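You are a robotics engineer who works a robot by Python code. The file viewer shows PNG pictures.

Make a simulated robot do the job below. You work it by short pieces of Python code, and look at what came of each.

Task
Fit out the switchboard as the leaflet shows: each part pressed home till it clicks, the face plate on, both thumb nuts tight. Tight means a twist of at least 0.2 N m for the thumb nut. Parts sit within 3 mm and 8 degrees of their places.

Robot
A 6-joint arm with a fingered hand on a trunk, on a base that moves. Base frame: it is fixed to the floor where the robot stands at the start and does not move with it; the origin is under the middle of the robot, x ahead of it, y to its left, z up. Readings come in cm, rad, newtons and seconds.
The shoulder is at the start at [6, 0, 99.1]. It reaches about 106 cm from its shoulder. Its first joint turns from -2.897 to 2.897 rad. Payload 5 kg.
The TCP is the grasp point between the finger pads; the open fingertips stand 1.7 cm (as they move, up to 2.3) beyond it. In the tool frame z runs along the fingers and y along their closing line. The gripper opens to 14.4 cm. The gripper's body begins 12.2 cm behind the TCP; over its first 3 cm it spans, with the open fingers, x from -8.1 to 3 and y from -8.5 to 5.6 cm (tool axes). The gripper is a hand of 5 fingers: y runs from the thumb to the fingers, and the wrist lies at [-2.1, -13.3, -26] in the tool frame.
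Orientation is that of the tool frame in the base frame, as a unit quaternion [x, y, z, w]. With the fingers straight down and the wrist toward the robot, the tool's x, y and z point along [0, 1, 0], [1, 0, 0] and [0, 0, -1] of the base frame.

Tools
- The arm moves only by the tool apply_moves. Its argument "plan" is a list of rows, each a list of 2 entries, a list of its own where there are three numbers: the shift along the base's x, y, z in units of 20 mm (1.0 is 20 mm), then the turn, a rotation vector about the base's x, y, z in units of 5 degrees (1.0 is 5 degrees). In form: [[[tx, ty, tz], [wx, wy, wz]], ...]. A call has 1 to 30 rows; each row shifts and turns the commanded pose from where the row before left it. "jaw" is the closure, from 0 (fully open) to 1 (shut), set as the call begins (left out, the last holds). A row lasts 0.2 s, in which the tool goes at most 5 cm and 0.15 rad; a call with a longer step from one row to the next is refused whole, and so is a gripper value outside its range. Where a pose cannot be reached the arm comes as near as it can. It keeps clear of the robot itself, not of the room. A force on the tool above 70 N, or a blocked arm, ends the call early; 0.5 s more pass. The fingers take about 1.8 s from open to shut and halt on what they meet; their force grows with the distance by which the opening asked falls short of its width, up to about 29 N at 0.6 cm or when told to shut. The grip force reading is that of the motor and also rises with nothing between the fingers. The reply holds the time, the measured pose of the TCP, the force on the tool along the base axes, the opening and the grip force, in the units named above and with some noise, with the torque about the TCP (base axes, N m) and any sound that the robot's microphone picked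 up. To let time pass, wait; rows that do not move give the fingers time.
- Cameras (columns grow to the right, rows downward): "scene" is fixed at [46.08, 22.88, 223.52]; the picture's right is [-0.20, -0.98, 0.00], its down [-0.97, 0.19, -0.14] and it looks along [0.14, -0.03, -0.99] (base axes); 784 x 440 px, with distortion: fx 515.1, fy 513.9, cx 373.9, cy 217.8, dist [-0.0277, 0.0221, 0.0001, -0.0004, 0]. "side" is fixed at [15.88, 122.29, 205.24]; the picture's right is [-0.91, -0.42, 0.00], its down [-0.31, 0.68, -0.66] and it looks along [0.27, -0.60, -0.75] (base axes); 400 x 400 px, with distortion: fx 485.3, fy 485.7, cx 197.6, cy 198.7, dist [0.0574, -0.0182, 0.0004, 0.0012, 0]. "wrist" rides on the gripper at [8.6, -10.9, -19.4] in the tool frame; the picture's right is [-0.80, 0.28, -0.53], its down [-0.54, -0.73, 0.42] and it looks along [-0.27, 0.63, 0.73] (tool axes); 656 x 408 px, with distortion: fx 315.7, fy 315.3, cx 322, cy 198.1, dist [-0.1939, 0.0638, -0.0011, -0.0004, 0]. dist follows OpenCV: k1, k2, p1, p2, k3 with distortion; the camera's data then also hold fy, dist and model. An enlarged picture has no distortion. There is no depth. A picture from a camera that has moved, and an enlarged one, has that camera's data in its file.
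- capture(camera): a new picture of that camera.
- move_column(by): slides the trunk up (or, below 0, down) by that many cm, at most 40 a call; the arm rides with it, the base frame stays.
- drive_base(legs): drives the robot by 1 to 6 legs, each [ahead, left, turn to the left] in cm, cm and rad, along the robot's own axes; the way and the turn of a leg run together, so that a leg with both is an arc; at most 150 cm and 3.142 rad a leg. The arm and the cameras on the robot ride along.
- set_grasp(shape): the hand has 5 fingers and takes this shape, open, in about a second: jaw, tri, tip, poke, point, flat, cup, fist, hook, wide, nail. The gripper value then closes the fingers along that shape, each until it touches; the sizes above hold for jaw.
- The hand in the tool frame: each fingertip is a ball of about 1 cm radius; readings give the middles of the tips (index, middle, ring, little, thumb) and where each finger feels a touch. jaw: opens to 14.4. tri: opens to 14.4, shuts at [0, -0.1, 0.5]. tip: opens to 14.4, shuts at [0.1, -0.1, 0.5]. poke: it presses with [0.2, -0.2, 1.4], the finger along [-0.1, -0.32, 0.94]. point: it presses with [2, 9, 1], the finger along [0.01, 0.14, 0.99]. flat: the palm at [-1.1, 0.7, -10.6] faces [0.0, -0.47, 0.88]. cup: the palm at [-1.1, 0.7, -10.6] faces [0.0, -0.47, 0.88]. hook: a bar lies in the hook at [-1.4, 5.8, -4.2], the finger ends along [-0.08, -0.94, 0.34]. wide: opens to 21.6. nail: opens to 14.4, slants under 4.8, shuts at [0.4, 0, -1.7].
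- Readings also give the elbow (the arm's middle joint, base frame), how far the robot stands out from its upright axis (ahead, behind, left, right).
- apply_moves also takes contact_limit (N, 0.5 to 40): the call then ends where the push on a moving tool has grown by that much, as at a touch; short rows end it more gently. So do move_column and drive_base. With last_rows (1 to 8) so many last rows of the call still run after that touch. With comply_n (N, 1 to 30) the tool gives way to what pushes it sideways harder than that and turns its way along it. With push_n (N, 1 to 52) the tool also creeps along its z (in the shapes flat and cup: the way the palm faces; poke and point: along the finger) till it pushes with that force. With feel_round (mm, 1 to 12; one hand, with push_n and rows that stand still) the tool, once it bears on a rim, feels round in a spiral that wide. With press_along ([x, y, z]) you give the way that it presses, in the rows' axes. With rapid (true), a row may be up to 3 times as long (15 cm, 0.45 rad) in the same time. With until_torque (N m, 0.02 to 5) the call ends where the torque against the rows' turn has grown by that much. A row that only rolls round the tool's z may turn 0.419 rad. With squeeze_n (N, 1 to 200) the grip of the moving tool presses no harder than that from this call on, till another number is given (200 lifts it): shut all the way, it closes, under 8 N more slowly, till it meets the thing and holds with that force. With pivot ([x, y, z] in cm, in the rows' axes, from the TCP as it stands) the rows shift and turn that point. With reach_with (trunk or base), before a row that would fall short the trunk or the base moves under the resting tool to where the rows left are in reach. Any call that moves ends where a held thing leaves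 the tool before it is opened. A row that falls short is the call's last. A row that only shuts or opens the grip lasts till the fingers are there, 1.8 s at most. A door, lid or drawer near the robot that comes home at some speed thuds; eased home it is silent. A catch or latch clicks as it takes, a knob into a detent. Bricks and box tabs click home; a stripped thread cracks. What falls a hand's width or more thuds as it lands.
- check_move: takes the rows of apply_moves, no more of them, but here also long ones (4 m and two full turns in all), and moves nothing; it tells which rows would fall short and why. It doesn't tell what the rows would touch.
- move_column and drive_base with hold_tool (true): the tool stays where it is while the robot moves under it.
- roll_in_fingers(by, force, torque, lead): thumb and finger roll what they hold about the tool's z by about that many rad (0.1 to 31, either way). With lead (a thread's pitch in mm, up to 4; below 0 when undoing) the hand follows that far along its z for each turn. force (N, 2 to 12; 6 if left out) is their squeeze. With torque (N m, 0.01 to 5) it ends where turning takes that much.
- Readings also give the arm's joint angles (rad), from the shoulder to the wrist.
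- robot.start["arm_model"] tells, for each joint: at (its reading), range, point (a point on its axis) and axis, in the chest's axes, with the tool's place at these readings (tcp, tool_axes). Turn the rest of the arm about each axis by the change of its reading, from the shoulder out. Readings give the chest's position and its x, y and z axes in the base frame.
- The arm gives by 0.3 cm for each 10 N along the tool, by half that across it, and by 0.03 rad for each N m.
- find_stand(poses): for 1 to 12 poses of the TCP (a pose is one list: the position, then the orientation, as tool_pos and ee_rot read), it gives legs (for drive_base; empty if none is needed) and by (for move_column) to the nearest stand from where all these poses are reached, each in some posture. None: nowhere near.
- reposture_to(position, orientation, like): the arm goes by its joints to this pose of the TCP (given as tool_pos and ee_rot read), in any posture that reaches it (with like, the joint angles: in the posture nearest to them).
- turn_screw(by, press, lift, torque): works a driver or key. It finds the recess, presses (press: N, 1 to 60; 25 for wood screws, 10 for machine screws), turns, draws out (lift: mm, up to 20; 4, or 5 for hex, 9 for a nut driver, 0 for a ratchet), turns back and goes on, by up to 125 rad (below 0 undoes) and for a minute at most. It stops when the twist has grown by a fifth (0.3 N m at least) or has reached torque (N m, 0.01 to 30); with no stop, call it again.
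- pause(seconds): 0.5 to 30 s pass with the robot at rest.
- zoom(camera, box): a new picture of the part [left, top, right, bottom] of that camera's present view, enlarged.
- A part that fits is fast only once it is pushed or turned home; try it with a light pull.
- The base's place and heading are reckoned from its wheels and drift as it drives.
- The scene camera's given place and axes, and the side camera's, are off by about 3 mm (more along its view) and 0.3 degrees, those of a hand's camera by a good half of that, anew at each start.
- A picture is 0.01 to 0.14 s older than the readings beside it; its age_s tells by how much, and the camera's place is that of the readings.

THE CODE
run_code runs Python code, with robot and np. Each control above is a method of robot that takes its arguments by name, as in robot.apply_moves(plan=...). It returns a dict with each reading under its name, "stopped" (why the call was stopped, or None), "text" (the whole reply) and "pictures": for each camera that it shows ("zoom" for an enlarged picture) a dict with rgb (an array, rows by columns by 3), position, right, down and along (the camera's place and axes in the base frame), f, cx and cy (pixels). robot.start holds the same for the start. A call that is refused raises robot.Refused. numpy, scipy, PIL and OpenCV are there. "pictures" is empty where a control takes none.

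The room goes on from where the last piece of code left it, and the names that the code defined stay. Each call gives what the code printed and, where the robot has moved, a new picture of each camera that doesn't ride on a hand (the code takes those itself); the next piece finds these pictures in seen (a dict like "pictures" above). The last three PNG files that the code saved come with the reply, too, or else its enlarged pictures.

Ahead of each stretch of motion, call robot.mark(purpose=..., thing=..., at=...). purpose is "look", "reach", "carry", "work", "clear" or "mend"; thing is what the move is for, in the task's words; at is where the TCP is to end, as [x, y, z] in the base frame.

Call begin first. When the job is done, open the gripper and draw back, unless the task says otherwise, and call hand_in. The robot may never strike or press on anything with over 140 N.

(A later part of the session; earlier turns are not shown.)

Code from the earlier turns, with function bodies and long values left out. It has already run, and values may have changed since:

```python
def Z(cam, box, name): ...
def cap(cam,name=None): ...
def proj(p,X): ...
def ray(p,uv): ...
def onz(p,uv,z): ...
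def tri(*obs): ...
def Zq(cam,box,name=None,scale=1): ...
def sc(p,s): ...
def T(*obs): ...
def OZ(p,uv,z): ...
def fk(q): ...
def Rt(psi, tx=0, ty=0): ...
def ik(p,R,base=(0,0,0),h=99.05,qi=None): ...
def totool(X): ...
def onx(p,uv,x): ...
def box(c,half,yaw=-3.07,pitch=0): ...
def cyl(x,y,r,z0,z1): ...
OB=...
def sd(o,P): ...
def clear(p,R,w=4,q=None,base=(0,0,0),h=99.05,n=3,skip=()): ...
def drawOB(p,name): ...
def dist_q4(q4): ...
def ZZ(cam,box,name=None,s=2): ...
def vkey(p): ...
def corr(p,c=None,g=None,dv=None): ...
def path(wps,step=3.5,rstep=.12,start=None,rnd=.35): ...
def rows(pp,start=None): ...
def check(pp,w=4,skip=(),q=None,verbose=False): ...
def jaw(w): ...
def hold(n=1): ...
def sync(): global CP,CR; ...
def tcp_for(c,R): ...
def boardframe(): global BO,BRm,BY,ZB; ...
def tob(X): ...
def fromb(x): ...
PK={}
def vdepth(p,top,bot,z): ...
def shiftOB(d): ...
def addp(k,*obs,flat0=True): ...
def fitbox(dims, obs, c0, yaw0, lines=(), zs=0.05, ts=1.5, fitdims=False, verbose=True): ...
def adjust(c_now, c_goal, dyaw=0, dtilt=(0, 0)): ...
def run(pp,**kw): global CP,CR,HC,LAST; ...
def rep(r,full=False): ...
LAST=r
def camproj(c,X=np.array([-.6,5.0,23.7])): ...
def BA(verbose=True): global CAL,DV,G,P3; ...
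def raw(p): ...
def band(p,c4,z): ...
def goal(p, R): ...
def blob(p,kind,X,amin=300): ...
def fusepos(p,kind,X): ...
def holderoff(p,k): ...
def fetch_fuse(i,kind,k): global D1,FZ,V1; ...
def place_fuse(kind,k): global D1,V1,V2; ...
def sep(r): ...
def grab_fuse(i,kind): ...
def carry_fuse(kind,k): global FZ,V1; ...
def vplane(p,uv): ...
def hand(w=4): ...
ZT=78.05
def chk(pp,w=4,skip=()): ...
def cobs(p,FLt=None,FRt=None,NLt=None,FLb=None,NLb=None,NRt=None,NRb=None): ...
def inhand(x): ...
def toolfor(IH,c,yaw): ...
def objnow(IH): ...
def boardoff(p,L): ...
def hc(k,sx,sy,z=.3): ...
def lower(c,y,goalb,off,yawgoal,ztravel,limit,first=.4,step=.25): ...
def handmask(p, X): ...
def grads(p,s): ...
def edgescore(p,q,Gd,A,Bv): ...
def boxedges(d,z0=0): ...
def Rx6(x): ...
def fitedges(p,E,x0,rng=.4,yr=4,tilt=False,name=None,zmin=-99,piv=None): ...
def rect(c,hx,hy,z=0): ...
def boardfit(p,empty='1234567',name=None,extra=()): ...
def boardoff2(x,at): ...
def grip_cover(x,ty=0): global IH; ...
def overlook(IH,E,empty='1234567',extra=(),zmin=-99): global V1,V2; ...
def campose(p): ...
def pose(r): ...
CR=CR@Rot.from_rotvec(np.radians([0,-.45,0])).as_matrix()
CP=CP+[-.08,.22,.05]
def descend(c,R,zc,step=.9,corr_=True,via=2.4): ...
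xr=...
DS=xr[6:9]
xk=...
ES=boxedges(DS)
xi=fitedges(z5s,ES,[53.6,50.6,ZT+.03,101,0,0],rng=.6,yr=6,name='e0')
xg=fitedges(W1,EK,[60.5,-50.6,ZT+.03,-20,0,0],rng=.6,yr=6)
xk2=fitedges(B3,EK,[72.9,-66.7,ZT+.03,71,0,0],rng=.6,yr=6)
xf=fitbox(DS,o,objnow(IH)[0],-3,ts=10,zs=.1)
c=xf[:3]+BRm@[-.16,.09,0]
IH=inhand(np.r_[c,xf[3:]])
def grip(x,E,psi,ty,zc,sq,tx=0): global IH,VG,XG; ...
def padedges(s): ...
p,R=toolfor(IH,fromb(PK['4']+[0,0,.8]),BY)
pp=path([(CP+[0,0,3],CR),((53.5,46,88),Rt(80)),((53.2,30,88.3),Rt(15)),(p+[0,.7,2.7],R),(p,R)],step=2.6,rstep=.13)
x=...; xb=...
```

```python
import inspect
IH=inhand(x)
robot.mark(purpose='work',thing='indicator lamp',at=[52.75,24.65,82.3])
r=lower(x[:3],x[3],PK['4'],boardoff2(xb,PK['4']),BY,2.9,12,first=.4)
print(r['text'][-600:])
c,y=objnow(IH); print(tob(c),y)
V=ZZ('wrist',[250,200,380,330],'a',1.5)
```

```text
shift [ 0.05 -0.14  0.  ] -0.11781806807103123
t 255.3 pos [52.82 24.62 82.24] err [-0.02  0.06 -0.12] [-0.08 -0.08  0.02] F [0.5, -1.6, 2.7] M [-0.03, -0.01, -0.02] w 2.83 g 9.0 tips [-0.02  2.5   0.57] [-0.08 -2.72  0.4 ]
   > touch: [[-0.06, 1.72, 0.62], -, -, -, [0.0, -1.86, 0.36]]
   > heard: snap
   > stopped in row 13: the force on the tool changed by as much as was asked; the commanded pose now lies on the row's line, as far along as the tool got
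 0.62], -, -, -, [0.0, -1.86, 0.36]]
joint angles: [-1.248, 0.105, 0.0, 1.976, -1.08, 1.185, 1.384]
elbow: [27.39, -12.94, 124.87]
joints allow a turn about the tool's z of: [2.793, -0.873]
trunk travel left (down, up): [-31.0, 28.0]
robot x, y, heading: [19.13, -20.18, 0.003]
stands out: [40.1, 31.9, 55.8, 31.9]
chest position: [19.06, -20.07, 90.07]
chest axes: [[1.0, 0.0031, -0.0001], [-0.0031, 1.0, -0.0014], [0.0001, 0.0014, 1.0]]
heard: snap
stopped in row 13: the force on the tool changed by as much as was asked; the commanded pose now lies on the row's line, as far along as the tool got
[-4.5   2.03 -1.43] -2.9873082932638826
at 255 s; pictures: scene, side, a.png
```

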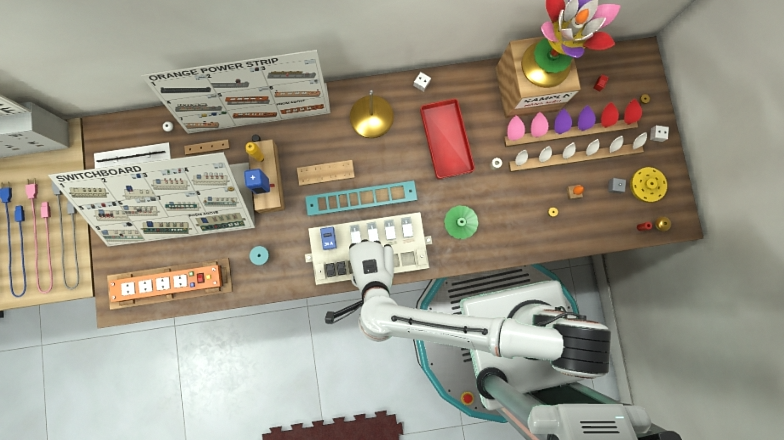

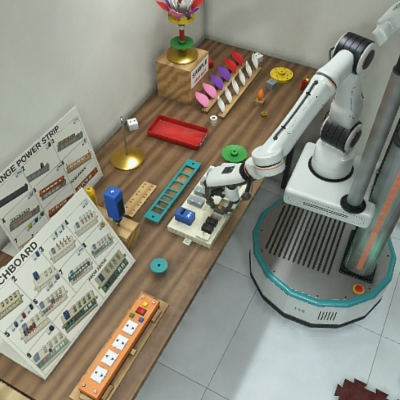

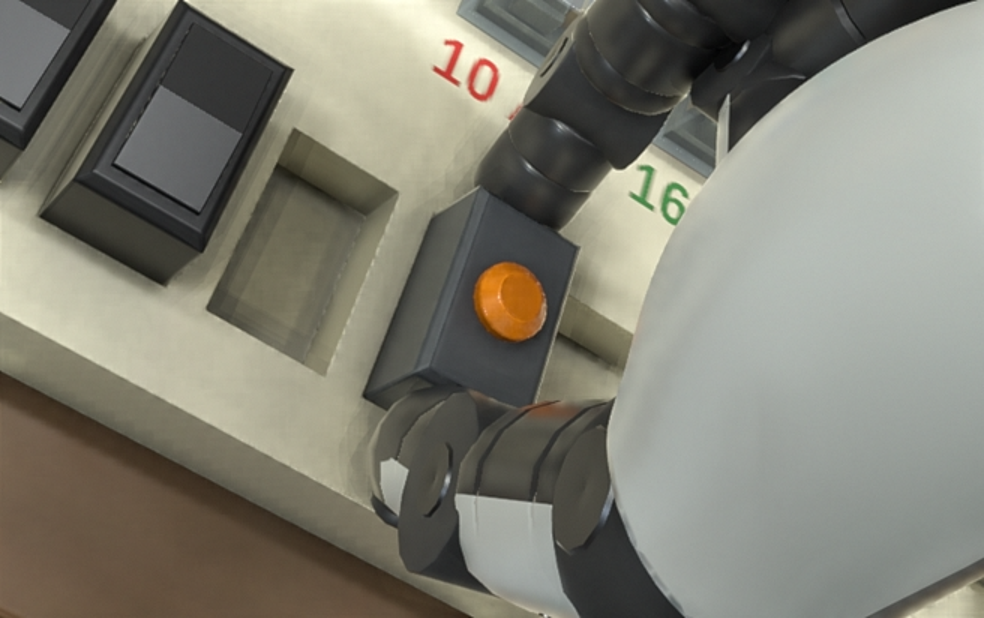

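```python
A=ZZ('scene',[40,140,270,260],'a',2)
B=ZZ('scene',[570,55,630,110],'b',1.5)
C=ZZ('side',[0,195,145,385],'c',2)
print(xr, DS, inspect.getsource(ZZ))
```

```text
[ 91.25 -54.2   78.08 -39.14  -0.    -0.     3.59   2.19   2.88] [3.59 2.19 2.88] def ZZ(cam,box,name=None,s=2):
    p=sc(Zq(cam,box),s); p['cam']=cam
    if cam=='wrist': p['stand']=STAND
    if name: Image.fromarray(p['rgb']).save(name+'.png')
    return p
at 255 s; pictures: a.png, b.png, c.png
```

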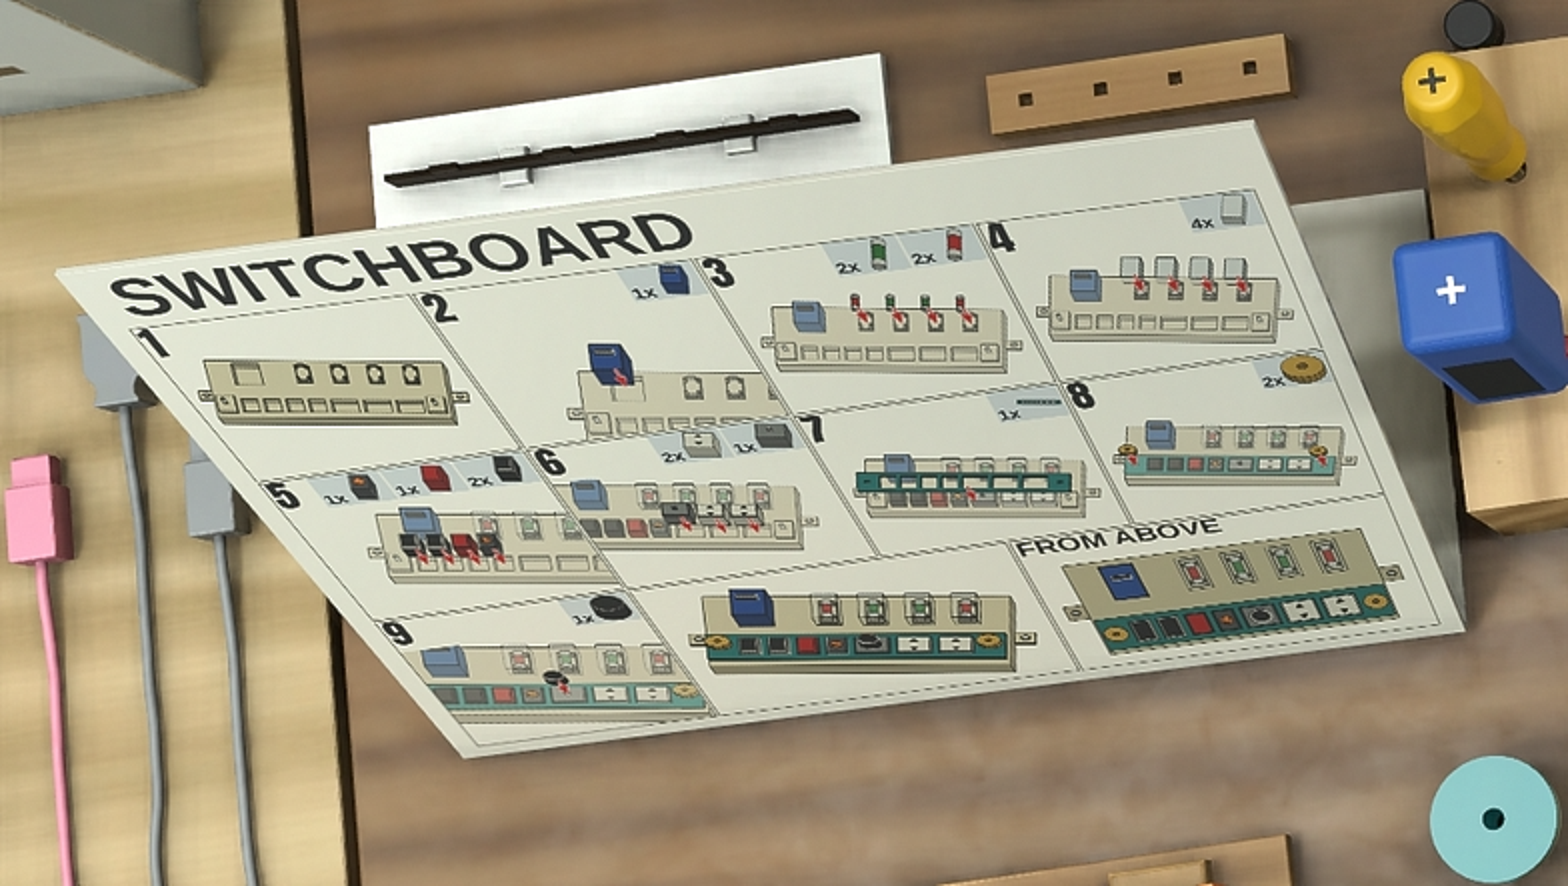

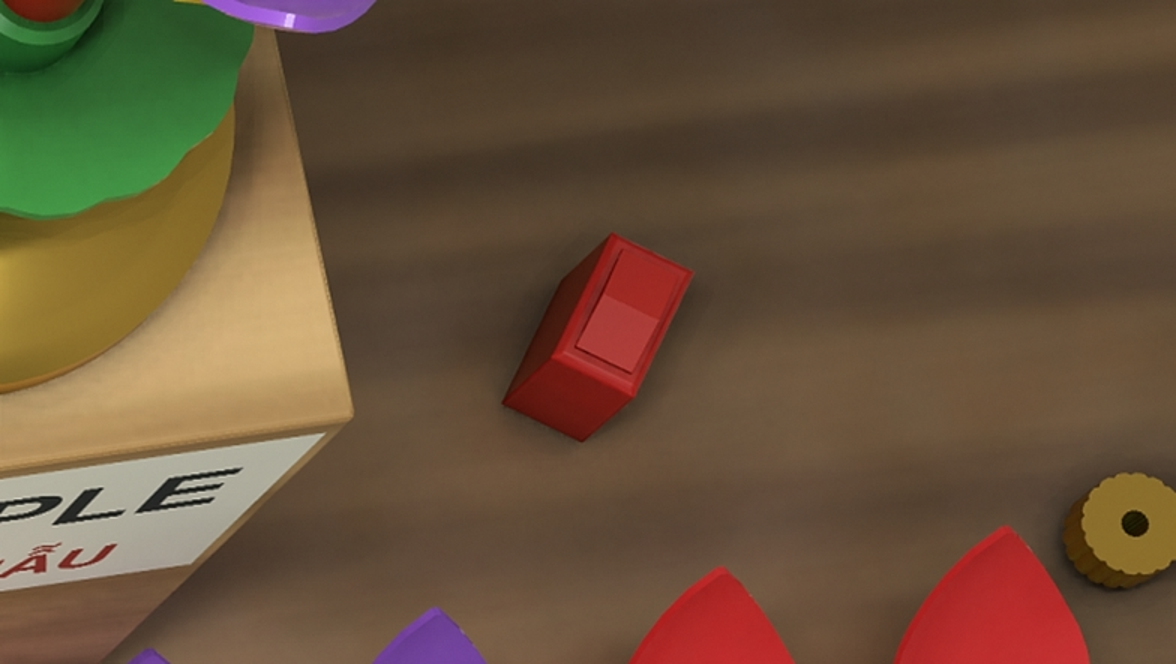

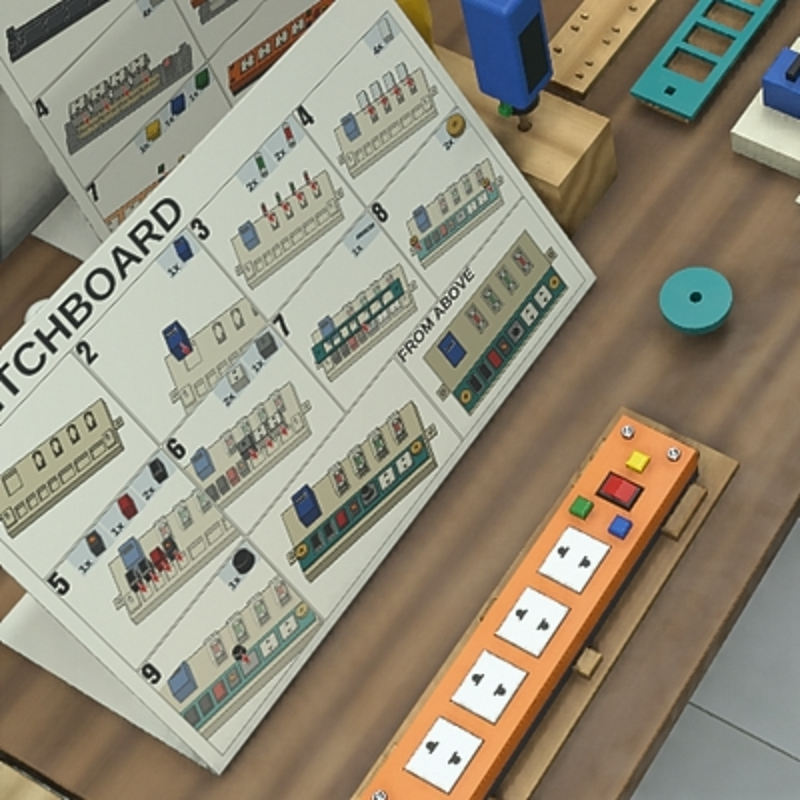

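```python
for k in ['samplebox','lamp','lampleaf','lampfoot','rightwall','backwall','pA5','pA6','pB6','pB5','rod','yellowdisc']: print(k,OB[k])
Rr=Rt(-39,0,4); pr=tcp_for([91.25,-54.2,ZT+2.8],Rr); print(pr)
p0=CP.copy()
wps=[(p0+[0,0,3.5],CR),((64,6,90),Rt(-12)),((71,-22,92),Rt(-25)),((78,-46,92),Rt(-39,0,4)),((89,-54,90),Rr),(pr+[0,0,3.6],Rr)]
pp=path(wps); print(len(pp)); chk(pp,4.6)
print(clear(pr,Rr,4.6))
```

```text
samplebox ('b', array([ 94.25, -33.25,  86.38]), array([8.1, 8.1, 8.4]), array([[ 1.  ,  0.05,  0.  ],
       [-0.05,  1.  , -0.  ],
       [-0.  ,  0.  ,  1.  ]]))
lamp ('c', array([ 94.25, -33.25, 117.38]), 10.3, 7.0)
lampleaf ('c', array([ 94.25, -33.25, 103.88]), 4.8, 6.5)
lampfoot ('c', array([ 94.25, -33.25,  95.88]), 6.6, 1.5)
rightwall ('b', array([ 73. , -83.7, 130. ]), array([200.,  10., 130.]), array([[ 1.  ,  0.05,  0.  ],
       [-0.05,  1.  , -0.  ],
       [-0.  ,  0.  ,  1.  ]]))
backwall ('b', array([117.15,   0.  , 130.  ]), array([ 10., 200., 130.]), array([[ 1.  ,  0.05,  0.  ],
       [-0.05,  1.  , -0.  ],
       [-0.  ,  0.  ,  1.  ]]))
pA5 ('b', array([ 80.77, -52.33,  82.1 ]), array([0.9, 2.6, 4.2]), array([[ 0.75,  0.05,  0.66],
       [-0.04,  1.  , -0.04],
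       [-0.66, -0.  ,  0.75]]))
pA6 ('b', array([ 80.4, -59.1,  82.1]), array([0.9, 2.6, 4.2]), array([[ 0.75,  0.05,  0.66],
       [-0.04,  1.  , -0.04],
       [-0.66, -0.  ,  0.75]]))
pB6 ('b', array([ 71.4 , -58.75,  83.  ]), array([1. , 2.2, 4.1]), array([[ 0.95,  0.05,  0.29],
       [-0.05,  1.  , -0.02],
       [-0.29,  0.  ,  0.96]]))
pB5 ('b', array([ 71.77, -51.98,  83.  ]), array([1. , 2.2, 4.1]), array([[ 0.95,  0.05,  0.29],
       [-0.05,  1.  , -0.02],
       [-0.29,  0.  ,  0.96]]))
rod ('c', array([94.8 , 13.65, 88.18]), 0.6, 10.200000000000003)
yellowdisc ('c', array([ 59.7 , -59.95,  79.48]), 5.2, 1.5)
[ 91.33 -54.34  81.35]
30
rows 30 ikerr 0.00 maxdq 0.12 min|q6| 0.72 qend [ 0.5   0.5   1.37 -0.28  0.72  0.08] [(-0.2, 'lamp', 'cam', (89, -54, 90)), (1.7, 'covers', 'tip', (53, 25, 84)), (2.8, 'pA5', 'tip', (87, -52, 90)), (3.0, 'pB1', 'tip', (71, -20, 92))]
every row is in reach
[(2.3, 'pA5', 'thumb'), (3.1, 'pA6', 'curl'), (3.2, 'table', 'idx')]
at 255 s; pictures: scene, side
```

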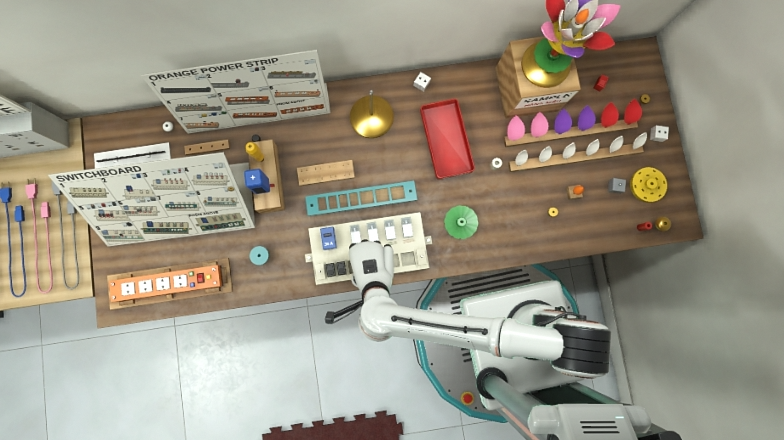

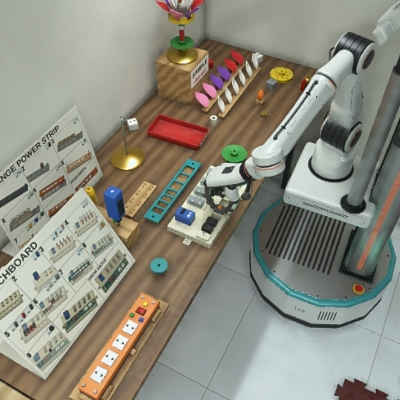

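```python
print(OB['sw'])
OB['sw']=box(fromb([-4.51,6.6,1.1]),[1.85,5.65,1.1],BY) if False else OB['sw']
for ty in [4,8,12]:
    Rr=Rt(-39,0,ty); pr=tcp_for([91.25,-54.2,ZT+2.8],Rr)
    wps=[(p0+[0,0,3.5],CR),((64,6,90),Rt(-12)),((71,-22,92),Rt(-22,0,ty/2)),((77,-50,92),Rt(-30,0,ty)),((88,-57,90),Rt(-33,0,ty)),(pr+[0,0,3.6],Rr)]
    pp=path(wps); check(pp,4.6); print(ty,clear(pr,Rr,4.6,n=4),clear(pr+[0,0,3.6],Rr,4.6,n=4))
    Rp=Rt(BY,0,ty); print('   place',clear(tcp_for(fromb([-4.51,5.09,1.35]),Rp),Rp,3.6,n=4))
```

```text
('b', array([53.16, 32.12, 81.23]), array([1.8, 2.6, 1. ]), array([[ 1.  ,  0.05,  0.  ],
       [-0.05,  1.  , -0.  ],
       [-0.  ,  0.  ,  1.  ]]))
rows 31 ikerr 0.00 maxdq 0.17 min|q6| 0.72 qend [ 0.5   0.5   1.37 -0.28  0.72  0.08] [(1.7, 'covers', 'tip', (53, 25, 84)), (1.8, 'lamp', 'cam', (90, -55, 86)), (2.6, 'pA5', 'tip', (86, -56, 90)), (3.0, 'pB1', 'tip', (71, -21, 92))]
4 [(2.3, 'pA5', 'thumb'), (3.1, 'pA6', 'curl'), (3.2, 'table', 'idx'), (3.3, 'pA4', 'thumb')] [(2.6, 'lamp', 'cam'), (3.2, 'pA5', 'tip'), (4.0, 'lampleaf', 'cam'), (4.2, 'pA4', 'thumb')]
   place [(1.1, 'sw', 'tip'), (1.3, 'covers', 'idx'), (1.8, 'board', 'idx'), (2.8, 'breaker', 'idx')]
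rows 31 ikerr 0.00 maxdq 0.17 min|q6| 0.69 qend [ 0.53  0.49  1.39 -0.15  0.69  0.  ] [(1.7, 'covers', 'tip', (53, 25, 84)), (2.4, 'lamp', 'cam', (90, -55, 86)), (2.6, 'pA5', 'tip', (89, -56, 89)), (3.0, 'pB1', 'tip', (71, -21, 92))]
8 [(2.1, 'pA5', 'thumb'), (2.7, 'pA6', 'curl'), (3.2, 'table', 'idx'), (3.3, 'pA4', 'thumb')] [(2.6, 'lamp', 'cam'), (3.1, 'pA5', 'tip'), (4.2, 'pA4', 'thumb'), (5.1, 'pA6', 'curl')]
   place [(1.1, 'sw', 'tip'), (1.3, 'covers', 'idx'), (1.8, 'board', 'idx'), (2.9, 'breaker', 'idx')]
rows 31 ikerr 0.00 maxdq 0.16 min|q6| 0.67 qend [ 0.56  0.49  1.41 -0.01  0.67 -0.08] [(1.7, 'covers', 'tip', (53, 25, 84)), (2.6, 'pA5', 'tip', (89, -56, 89)), (3.0, 'pB1', 'tip', (71, -21, 92)), (3.1, 'pB4', 'tip', (76, -44, 92))]
12 [(1.9, 'pA5', 'thumb'), (2.3, 'pA6', 'curl'), (3.2, 'table', 'idx'), (3.4, 'pA4', 'thumb')] [(3.0, 'pA5', 'tip'), (3.2, 'lamp', 'cam'), (4.2, 'pA4', 'thumb'), (4.6, 'pA6', 'curl')]
   place [(1.1, 'sw', 'tip'), (1.3, 'covers', 'idx'), (1.8, 'board', 'idx'), (3.0, 'breaker', 'idx')]
at 255 s; pictures: none, as the robot has not moved
```

```python
ty=10; Rr=Rt(-39,0,ty); pr=tcp_for([91.25,-54.2,ZT+2.8],Rr)
robot.mark(purpose='clear',thing='indicator lamp',at=list(p0+[0,0,3]))
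r=run(hold(1)+path([(p0+[0,0,3],CR)],step=1.6),jaw=jaw(4.4))
OB['sw']=box(fromb([-4.51,9.6,1.1]),[1.85,2.65,1.1],BY); OB['ind']=box(fromb([-4.51,2.1,1.1]),[1.85,1.12,1.1],BY)
wps=[((63,8,90),Rt(-12)),((71,-22,92),Rt(-22,0,ty/2)),((77,-50,92),Rt(-30,0,ty)),((88,-57,90),Rt(-33,0,ty)),(pr+[0,0,3.6],Rr)]
pp=path(wps); print(len(pp))
if chk(pp,4.6):
    robot.mark(purpose='reach',thing='red switch',at=list(pr))
    r=run(pp,jaw=jaw(4.6))
    V=ZZ('wrist',[240,190,380,340],None,1.5); x=fitedges(V,ES,xr[:6],rng=.7,yr=6,name='e0')
```

```text
t 257.2 pos [52.81 24.72 85.11] err [-0.03  0.17 -0.25] [-0.04 -0.06  0.19] F [-0.6, 0.0, 0.1] M [-0.02, -0.01, -0.02] w 4.72 g 0.0 tips [0.06 3.35 0.59] [-0.11 -3.37  0.43]
30
rows 30 ikerr 0.00 maxdq 0.17 min|q6| 0.68 qend [ 0.54  0.49  1.4  -0.08  0.68 -0.04] [(1.8, 'ind', 'tip', (54, 23, 86)), (1.9, 'covers', 'tip', (54, 23, 86)), (2.6, 'pA5', 'tip', (89, -56, 89)), (2.8, 'lamp', 'cam', (91, -54, 85))]
every row is in reach
t 264.3 pos [ 91.1  -54.34  84.72] err [-0.19  0.05 -0.22] [-0.14 -0.32  0.11] F [0.5, 0.0, -0.3] M [0.02, 0.0, -0.01] w 4.78 g 0.1 tips [0.06 3.35 0.59] [-0.04 -3.51  0.36]
  edges [ 91.08 -54.26  78.08 -39.57  -0.    -0.  ] moved [-0.17 -0.06  0.   -0.43  0.    0.  ] n 157 score 0.298
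at 264 s; pictures: scene, side, e0.png
```

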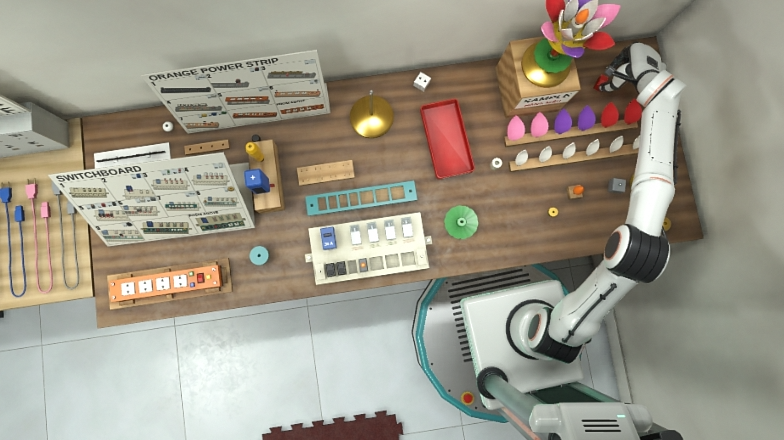

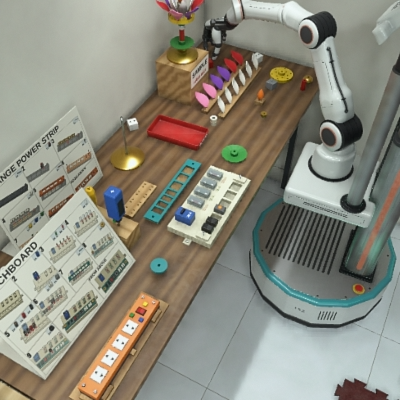

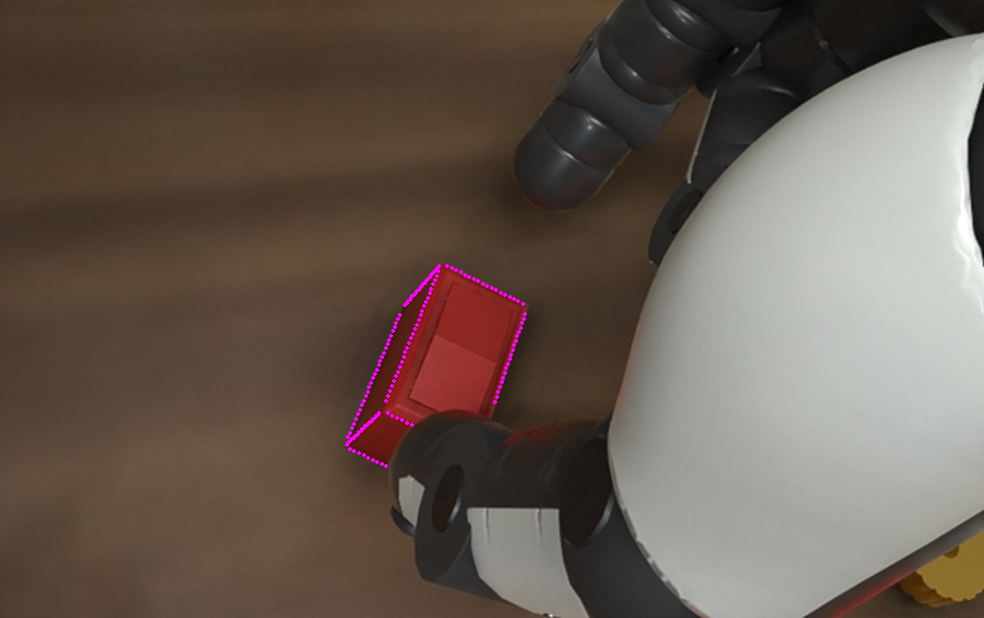

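```python
s=grip(x,ES,x[3],ty,ZT+2.8,8)
F=ZZ('wrist',[0,0,656,408],'a',1.5)
```

```text
clear [(2.0, 'pA5', 'thumb'), (2.4, 'pA6', 'curl'), (3.3, 'pA4', 'thumb')]
t 265.6 pos [ 91.14 -54.34  81.13] err [-0.12  0.14 -0.29] [-0.  -0.2  0.2] F [0.7, 0.3, 0.4] M [0.02, 0.04, 0.01] w 4.78 g 0.1 tips [0.06 3.35 0.59] [-0.04 -3.51  0.36]
t 267.8 pos [ 91.15 -54.34  81.18] err [-0.11  0.14 -0.24] [-0.04 -0.23  0.18] F [0.0, 0.3, 0.1] M [0.0, -0.02, -0.02] w 3.02 g 7.8 tips [0.03 2.55 0.64] [-0.01 -2.78  0.41]
   > mean force: [0.04, -0.07, 0.13]
   > touch: [[0.07, 1.66, 0.6], -, -, -, [0.02, -1.95, 0.47]]
  edges [ 91.14 -54.15  78.08 -39.03  -0.    -0.  ] moved [0.05 0.11 0.   0.54 0.   0.  ] n 145 score 0.290
in hand [-0.4  -0.14  3.08] sep 5.33
at 268 s; pictures: scene, side, e0.png, a.png
```

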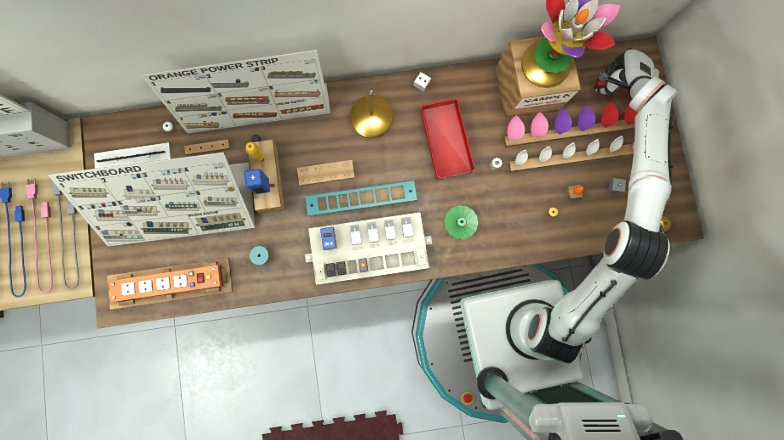

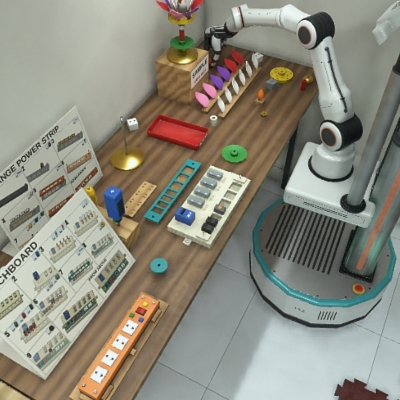

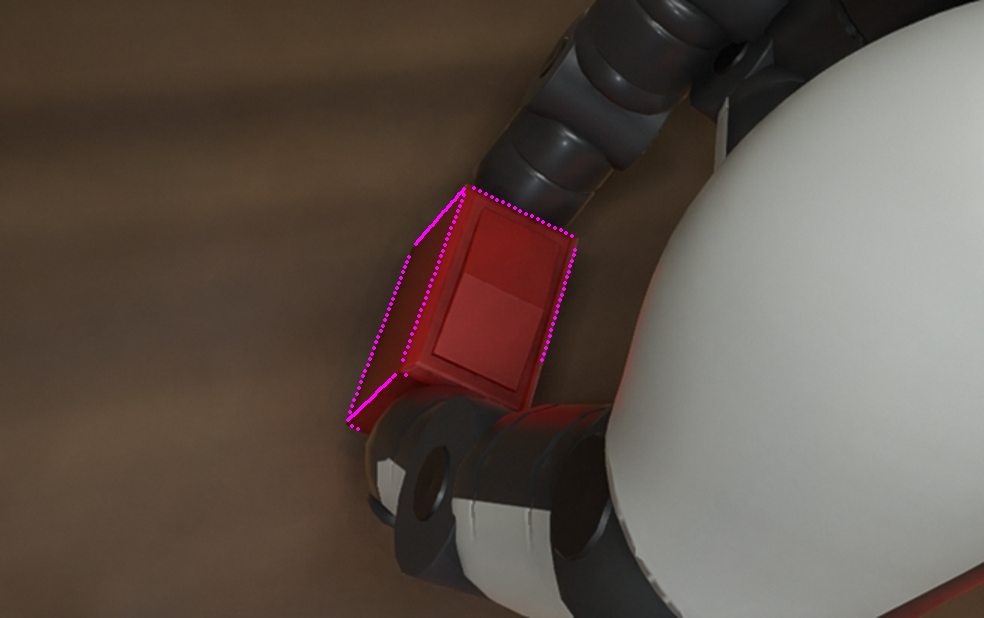

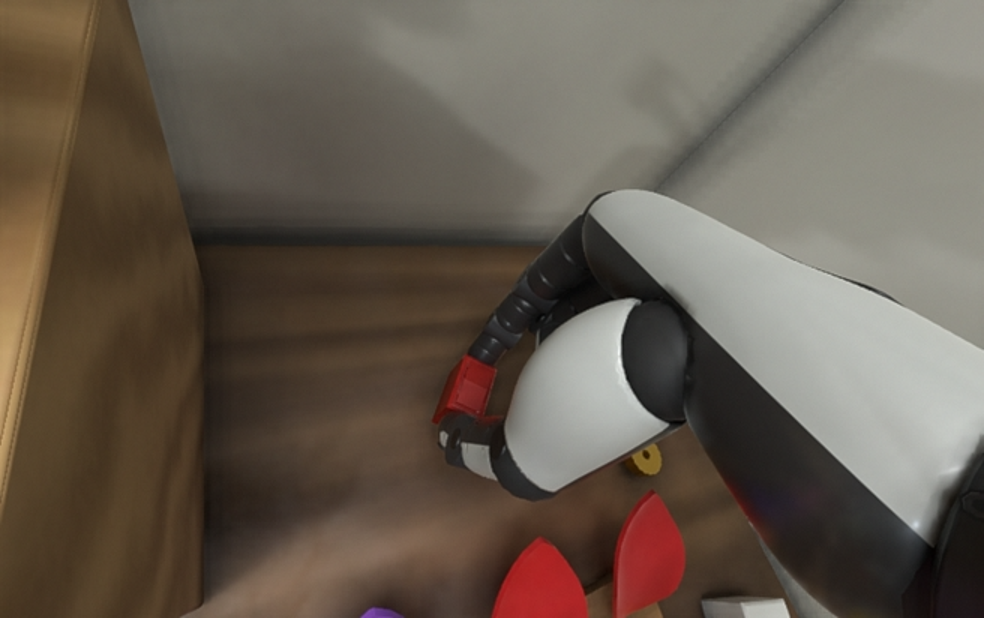

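```python
N2a=ZZ('wrist',[380,260,480,340],'b',1)
p1=CP.copy(); pt,Rtt=toolfor(IH,fromb(PK['3']+[0,0,.8]),BY)
wps=[(p1+[0,0,3.6],CR),((89,-57,91.5),Rt(-33,0,ty)),((77,-50,92.7),Rt(-30,0,ty)),((71,-22,92.7),Rt(-20,0,ty)),((60,14,91),Rt(-8,0,ty)),(pt+[0.5,-1,3.4],Rtt),(pt+[0,0,2],Rtt)]
pp=path(wps,step=3.8); print(len(pp)); pp+=path([(pt,Rtt)],step=1,start=pp[-1])
if chk(pp,3.1):
    robot.mark(purpose='carry',thing='red switch',at=list(pt))
    r=run(pp); print(sep(r))
    x,xb=overlook(IH,ES,'567',extra=rect((0,0),7.87,15.78)); print(tob(x[:3]))
```

```text
30
rows 32 ikerr 0.00 maxdq 0.16 min|q6| 0.64 qend [-1.24  0.06  2.   -1.06  1.04  1.53] [(1.3, 'ind', 'tip', (53, 27, 84)), (1.3, 'sw', 'tip', (53, 27, 84)), (2.5, 'lamp', 'cam', (91, -55, 87)), (2.6, 'covers', 'tip', (53, 27, 84))]
long:every row is in reach
t 274.8 pos [52.94 27.59 86.11] err [-0.09  0.11 -0.11] [-0.03  0.11 -0.16] F [0.3, 0.4, -0.3] M [-0.01, -0.03, 0.02] w 3.01 g 8.5 tips [0.03 2.55 0.64] [-0.01 -2.78  0.41]
   > touch: [[-0.01, 1.64, 0.58], -, -, -, [-0.04, -1.9, 0.47]]
t 275.7 pos [52.9  27.59 84.05] err [-0.13  0.12 -0.18] [-0.04 -0.   -0.12] F [-0.9, 1.2, 0.5] M [0.01, 0.01, 0.0] w 3.01 g 8.2 tips [0.03 2.55 0.64] [-0.01 -2.78  0.41]
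   > touch: [[-0.04, 1.71, 0.61], -, -, -, [-0.05, -1.91, 0.37]]
5.33
  edges [52.71 27.77 80.95 -3.47 -0.12  2.81] moved [-0.07  0.03  0.   -0.23 -0.08  2.81] n 147 score 0.373
  edges [57.07 22.34 80.33 -3.14  0.    0.  ] moved [-0.06  0.05  0.   -0.02  0.    0.  ] n 339 score 0.362
[-4.71  5.22  0.62]
at 276 s; pictures: scene, side, b.png, e1.png, e2.png
```

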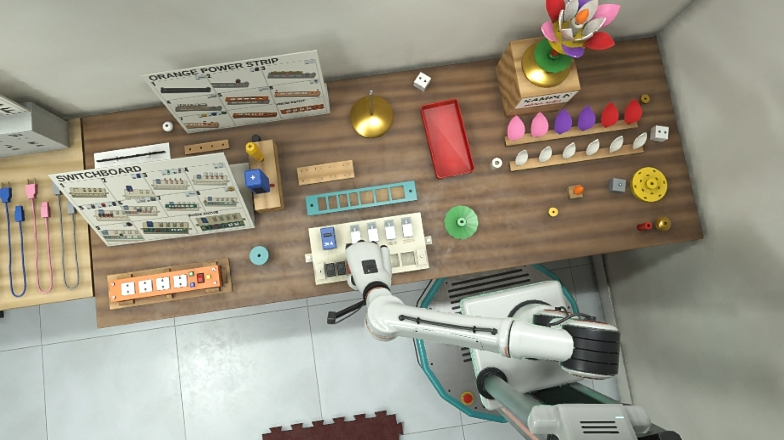

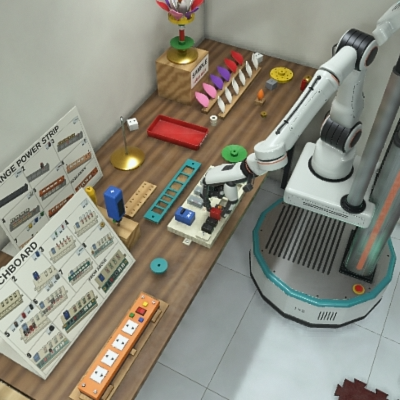

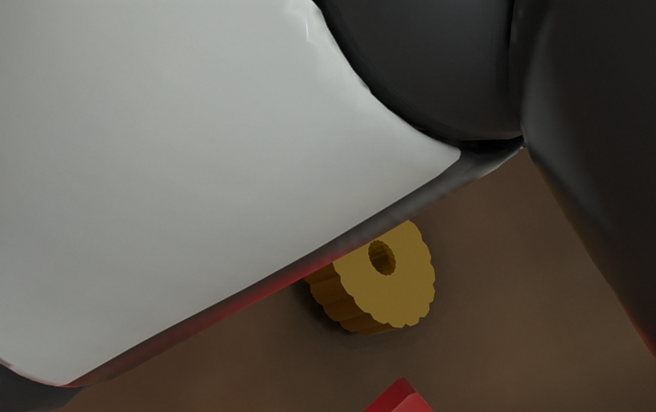

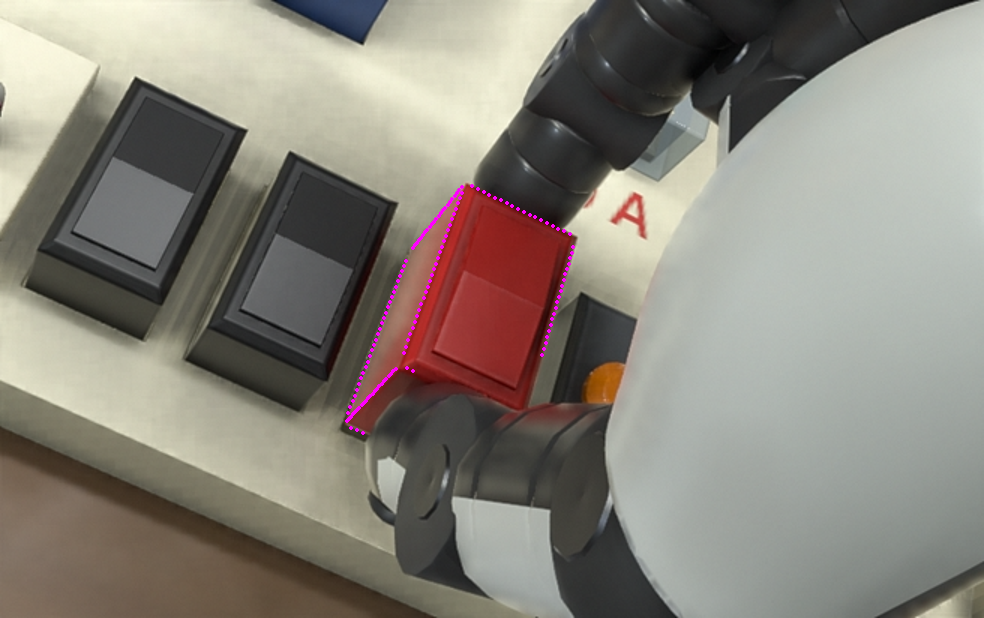

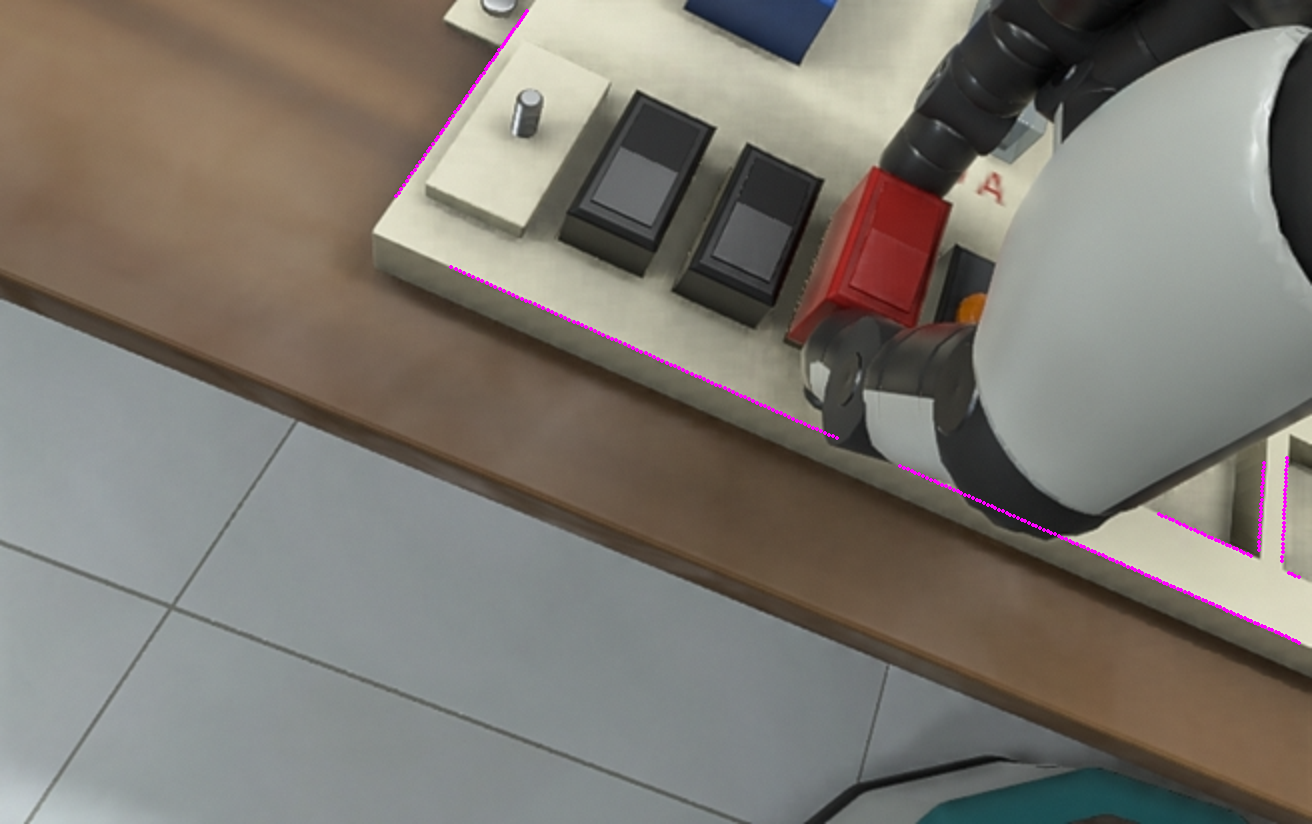

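```python
c,y=objnow(IH); c=(c+x[:3])/2; y=(y+x[3])/2
robot.mark(purpose='work',thing='red switch',at=list(CP+[0.1,-0.1,-2.1]))
r=lower(c,y,PK['3'],boardoff2(xb,PK['3']),BY,2.7,12,first=.3)
c,y=objnow(IH); print(tob(c),y)
V=ZZ('wrist',[250,200,380,330],'a',1.5)
```

```text
shift [ 0.11 -0.08  0.  ] 0.2332539609100479
t 278.5 pos [52.96 27.52 82.25] err [-0.19  0.12  0.12] [-0.14  0.12  0.11] F [-0.2, -4.0, 0.4] M [0.0, 0.01, 0.0] w 3.25 g 8.0 tips [0.02 2.39 0.64] [-0.01 -2.78  0.41]
   > touch: [[0.03, 1.66, 0.52], -, -, -, [0.01, -1.98, 0.53]]
   > heard: snap
   > stopped in row 12: the force on the tool changed by as much as was asked; the commanded pose now lies on the row's line, as far along as the tool got
[-4.59  5.13 -1.17] -2.774298834372693
at 279 s; pictures: scene, side, a.png
```

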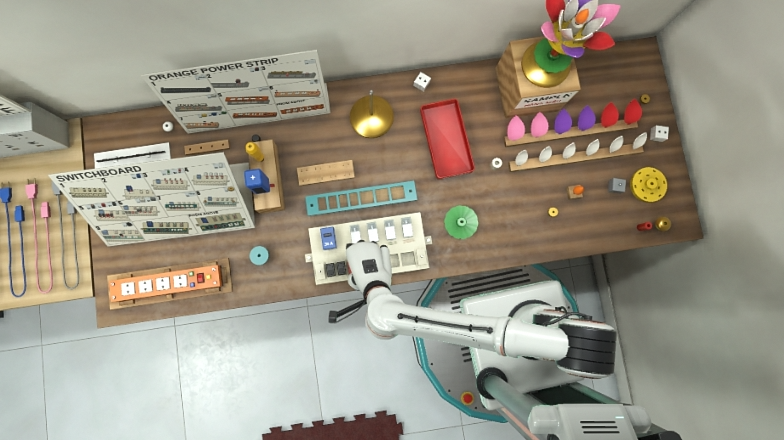

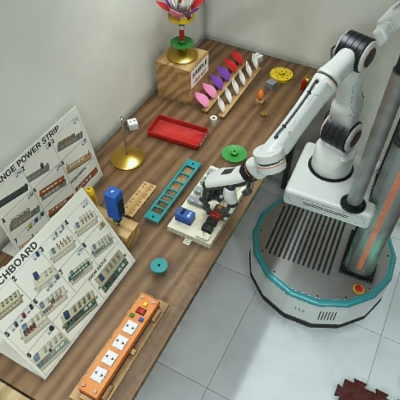

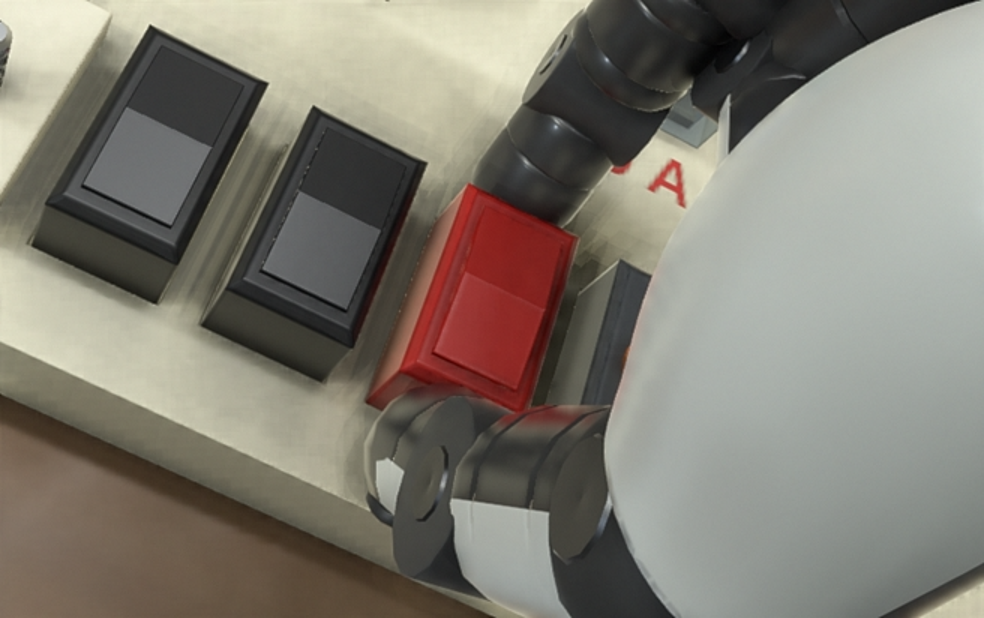

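```python
OB['sw']=box(fromb([-4.51,6.6,1.1]),[1.85,5.65,1.1],BY); OB.pop('ind',None)
print(xk,xk2,xg)
S1=ZZ('scene',[395,55,455,105],'a',1.5)
q0=np.array(LAST['joint angles'])
res=[]
for psi in [46.45,-43.55,136.45,-133.55]:
    best=[]
    for ty_ in range(-40,41,5):
        for tx_ in range(-20,21,5):
            R=Rt(psi,tx_,ty_); p=tcp_for([xk[0],xk[1],ZT+2.8],R); c=clear(p,R,4.4,n=2)
            best.append((c[0][0],ty_,tx_,c))
    best.sort(key=lambda b:-b[0]+0.01*abs(b[1])+0.03*abs(b[2]))
    print(psi); 
    for b in best[:4]: print('   ',b)
    print('   tx0',sorted([b for b in best if b[2]==0],key=lambda b:-b[0])[:2])
```

```text
[101.99  -2.83  78.08  46.45   0.    -0.     3.61   3.62   2.91] [ 72.94 -66.73  78.08  70.69   0.     0.  ] [ 60.48 -50.55  78.08 -19.89   0.     0.  ]
46.45
    (1.7, -40, -10, [(1.7, 'tray', 'thumb'), (2.0, 'backwall', 'curl')])
    (1.5, -40, -5, [(1.5, 'backwall', 'curl'), (1.9, 'tray', 'thumb')])
    (1.7, -35, -15, [(1.7, 'tray', 'thumb'), (1.8, 'backwall', 'curl')])
    (1.6, -40, -15, [(1.6, 'tray', 'thumb'), (2.2, 'backwall', 'tip')])
   tx0 [(1.1, -40, 0, [(1.1, 'backwall', 'curl'), (2.1, 'tray', 'thumb')]), (0.5, -35, 0, [(0.5, 'backwall', 'curl'), (2.3, 'tray', 'thumb')])]
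-43.55
    (1.6, 25, -15, [(1.6, 'backwall', 'tip'), (2.5, 'tray', 'thumb')])
    (1.5, 30, -10, [(1.5, 'backwall', 'tip'), (1.9, 'tray', 'curl')])
    (1.5, 20, -15, [(1.5, 'backwall', 'idx'), (2.1, 'rod', 'cam')])
    (1.6, 30, -15, [(1.6, 'backwall', 'tip'), (1.8, 'tray', 'curl')])
   tx0 [(1.2, 35, 0, [(1.2, 'backwall', 'idx'), (1.4, 'tray', 'curl')]), (1.1, 30, 0, [(1.1, 'backwall', 'idx'), (2.1, 'tray', 'curl')])]
136.45
    (1.6, -30, 15, [(1.6, 'backwall', 'tip'), (1.8, 'tray', 'idx')])
    (1.6, -20, 20, [(1.6, 'table', 'idx'), (1.7, 'backwall', 'tip')])
    (1.6, -25, 20, [(1.6, 'table', 'idx'), (1.7, 'backwall', 'tip')])
    (1.6, -30, 20, [(1.6, 'table', 'idx'), (1.6, 'tray', 'idx')])
   tx0 [(-2.1, -40, 0, [(-2.1, 'samplebox', 'cam'), (-1.0, 'backwall', 'wrist')]), (-2.3, -35, 0, [(-2.3, 'backwall', 'wrist'), (-1.3, 'samplebox', 'cam')])]
-133.55
    (0.7, 25, 20, [(0.7, 'tray', 'curl'), (1.8, 'table', 'idx')])
    (0.5, 25, 15, [(0.5, 'backwall', 'cam'), (1.1, 'tray', 'curl')])
    (0.4, 30, 15, [(0.4, 'tray', 'curl'), (0.5, 'rod', 'wrist')])
    (0.3, 20, 20, [(0.3, 'backwall', 'cam'), (1.2, 'tray', 'curl')])
   tx0 [(-1.0, 35, 0, [(-1.0, 'backwall', 'cam'), (-0.9, 'rod', 'flange')]), (-1.9, 40, 0, [(-1.9, 'rod', 'flange'), (0.5, 'backwall', 'cam')])]
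at 279 s; pictures: a.png
```

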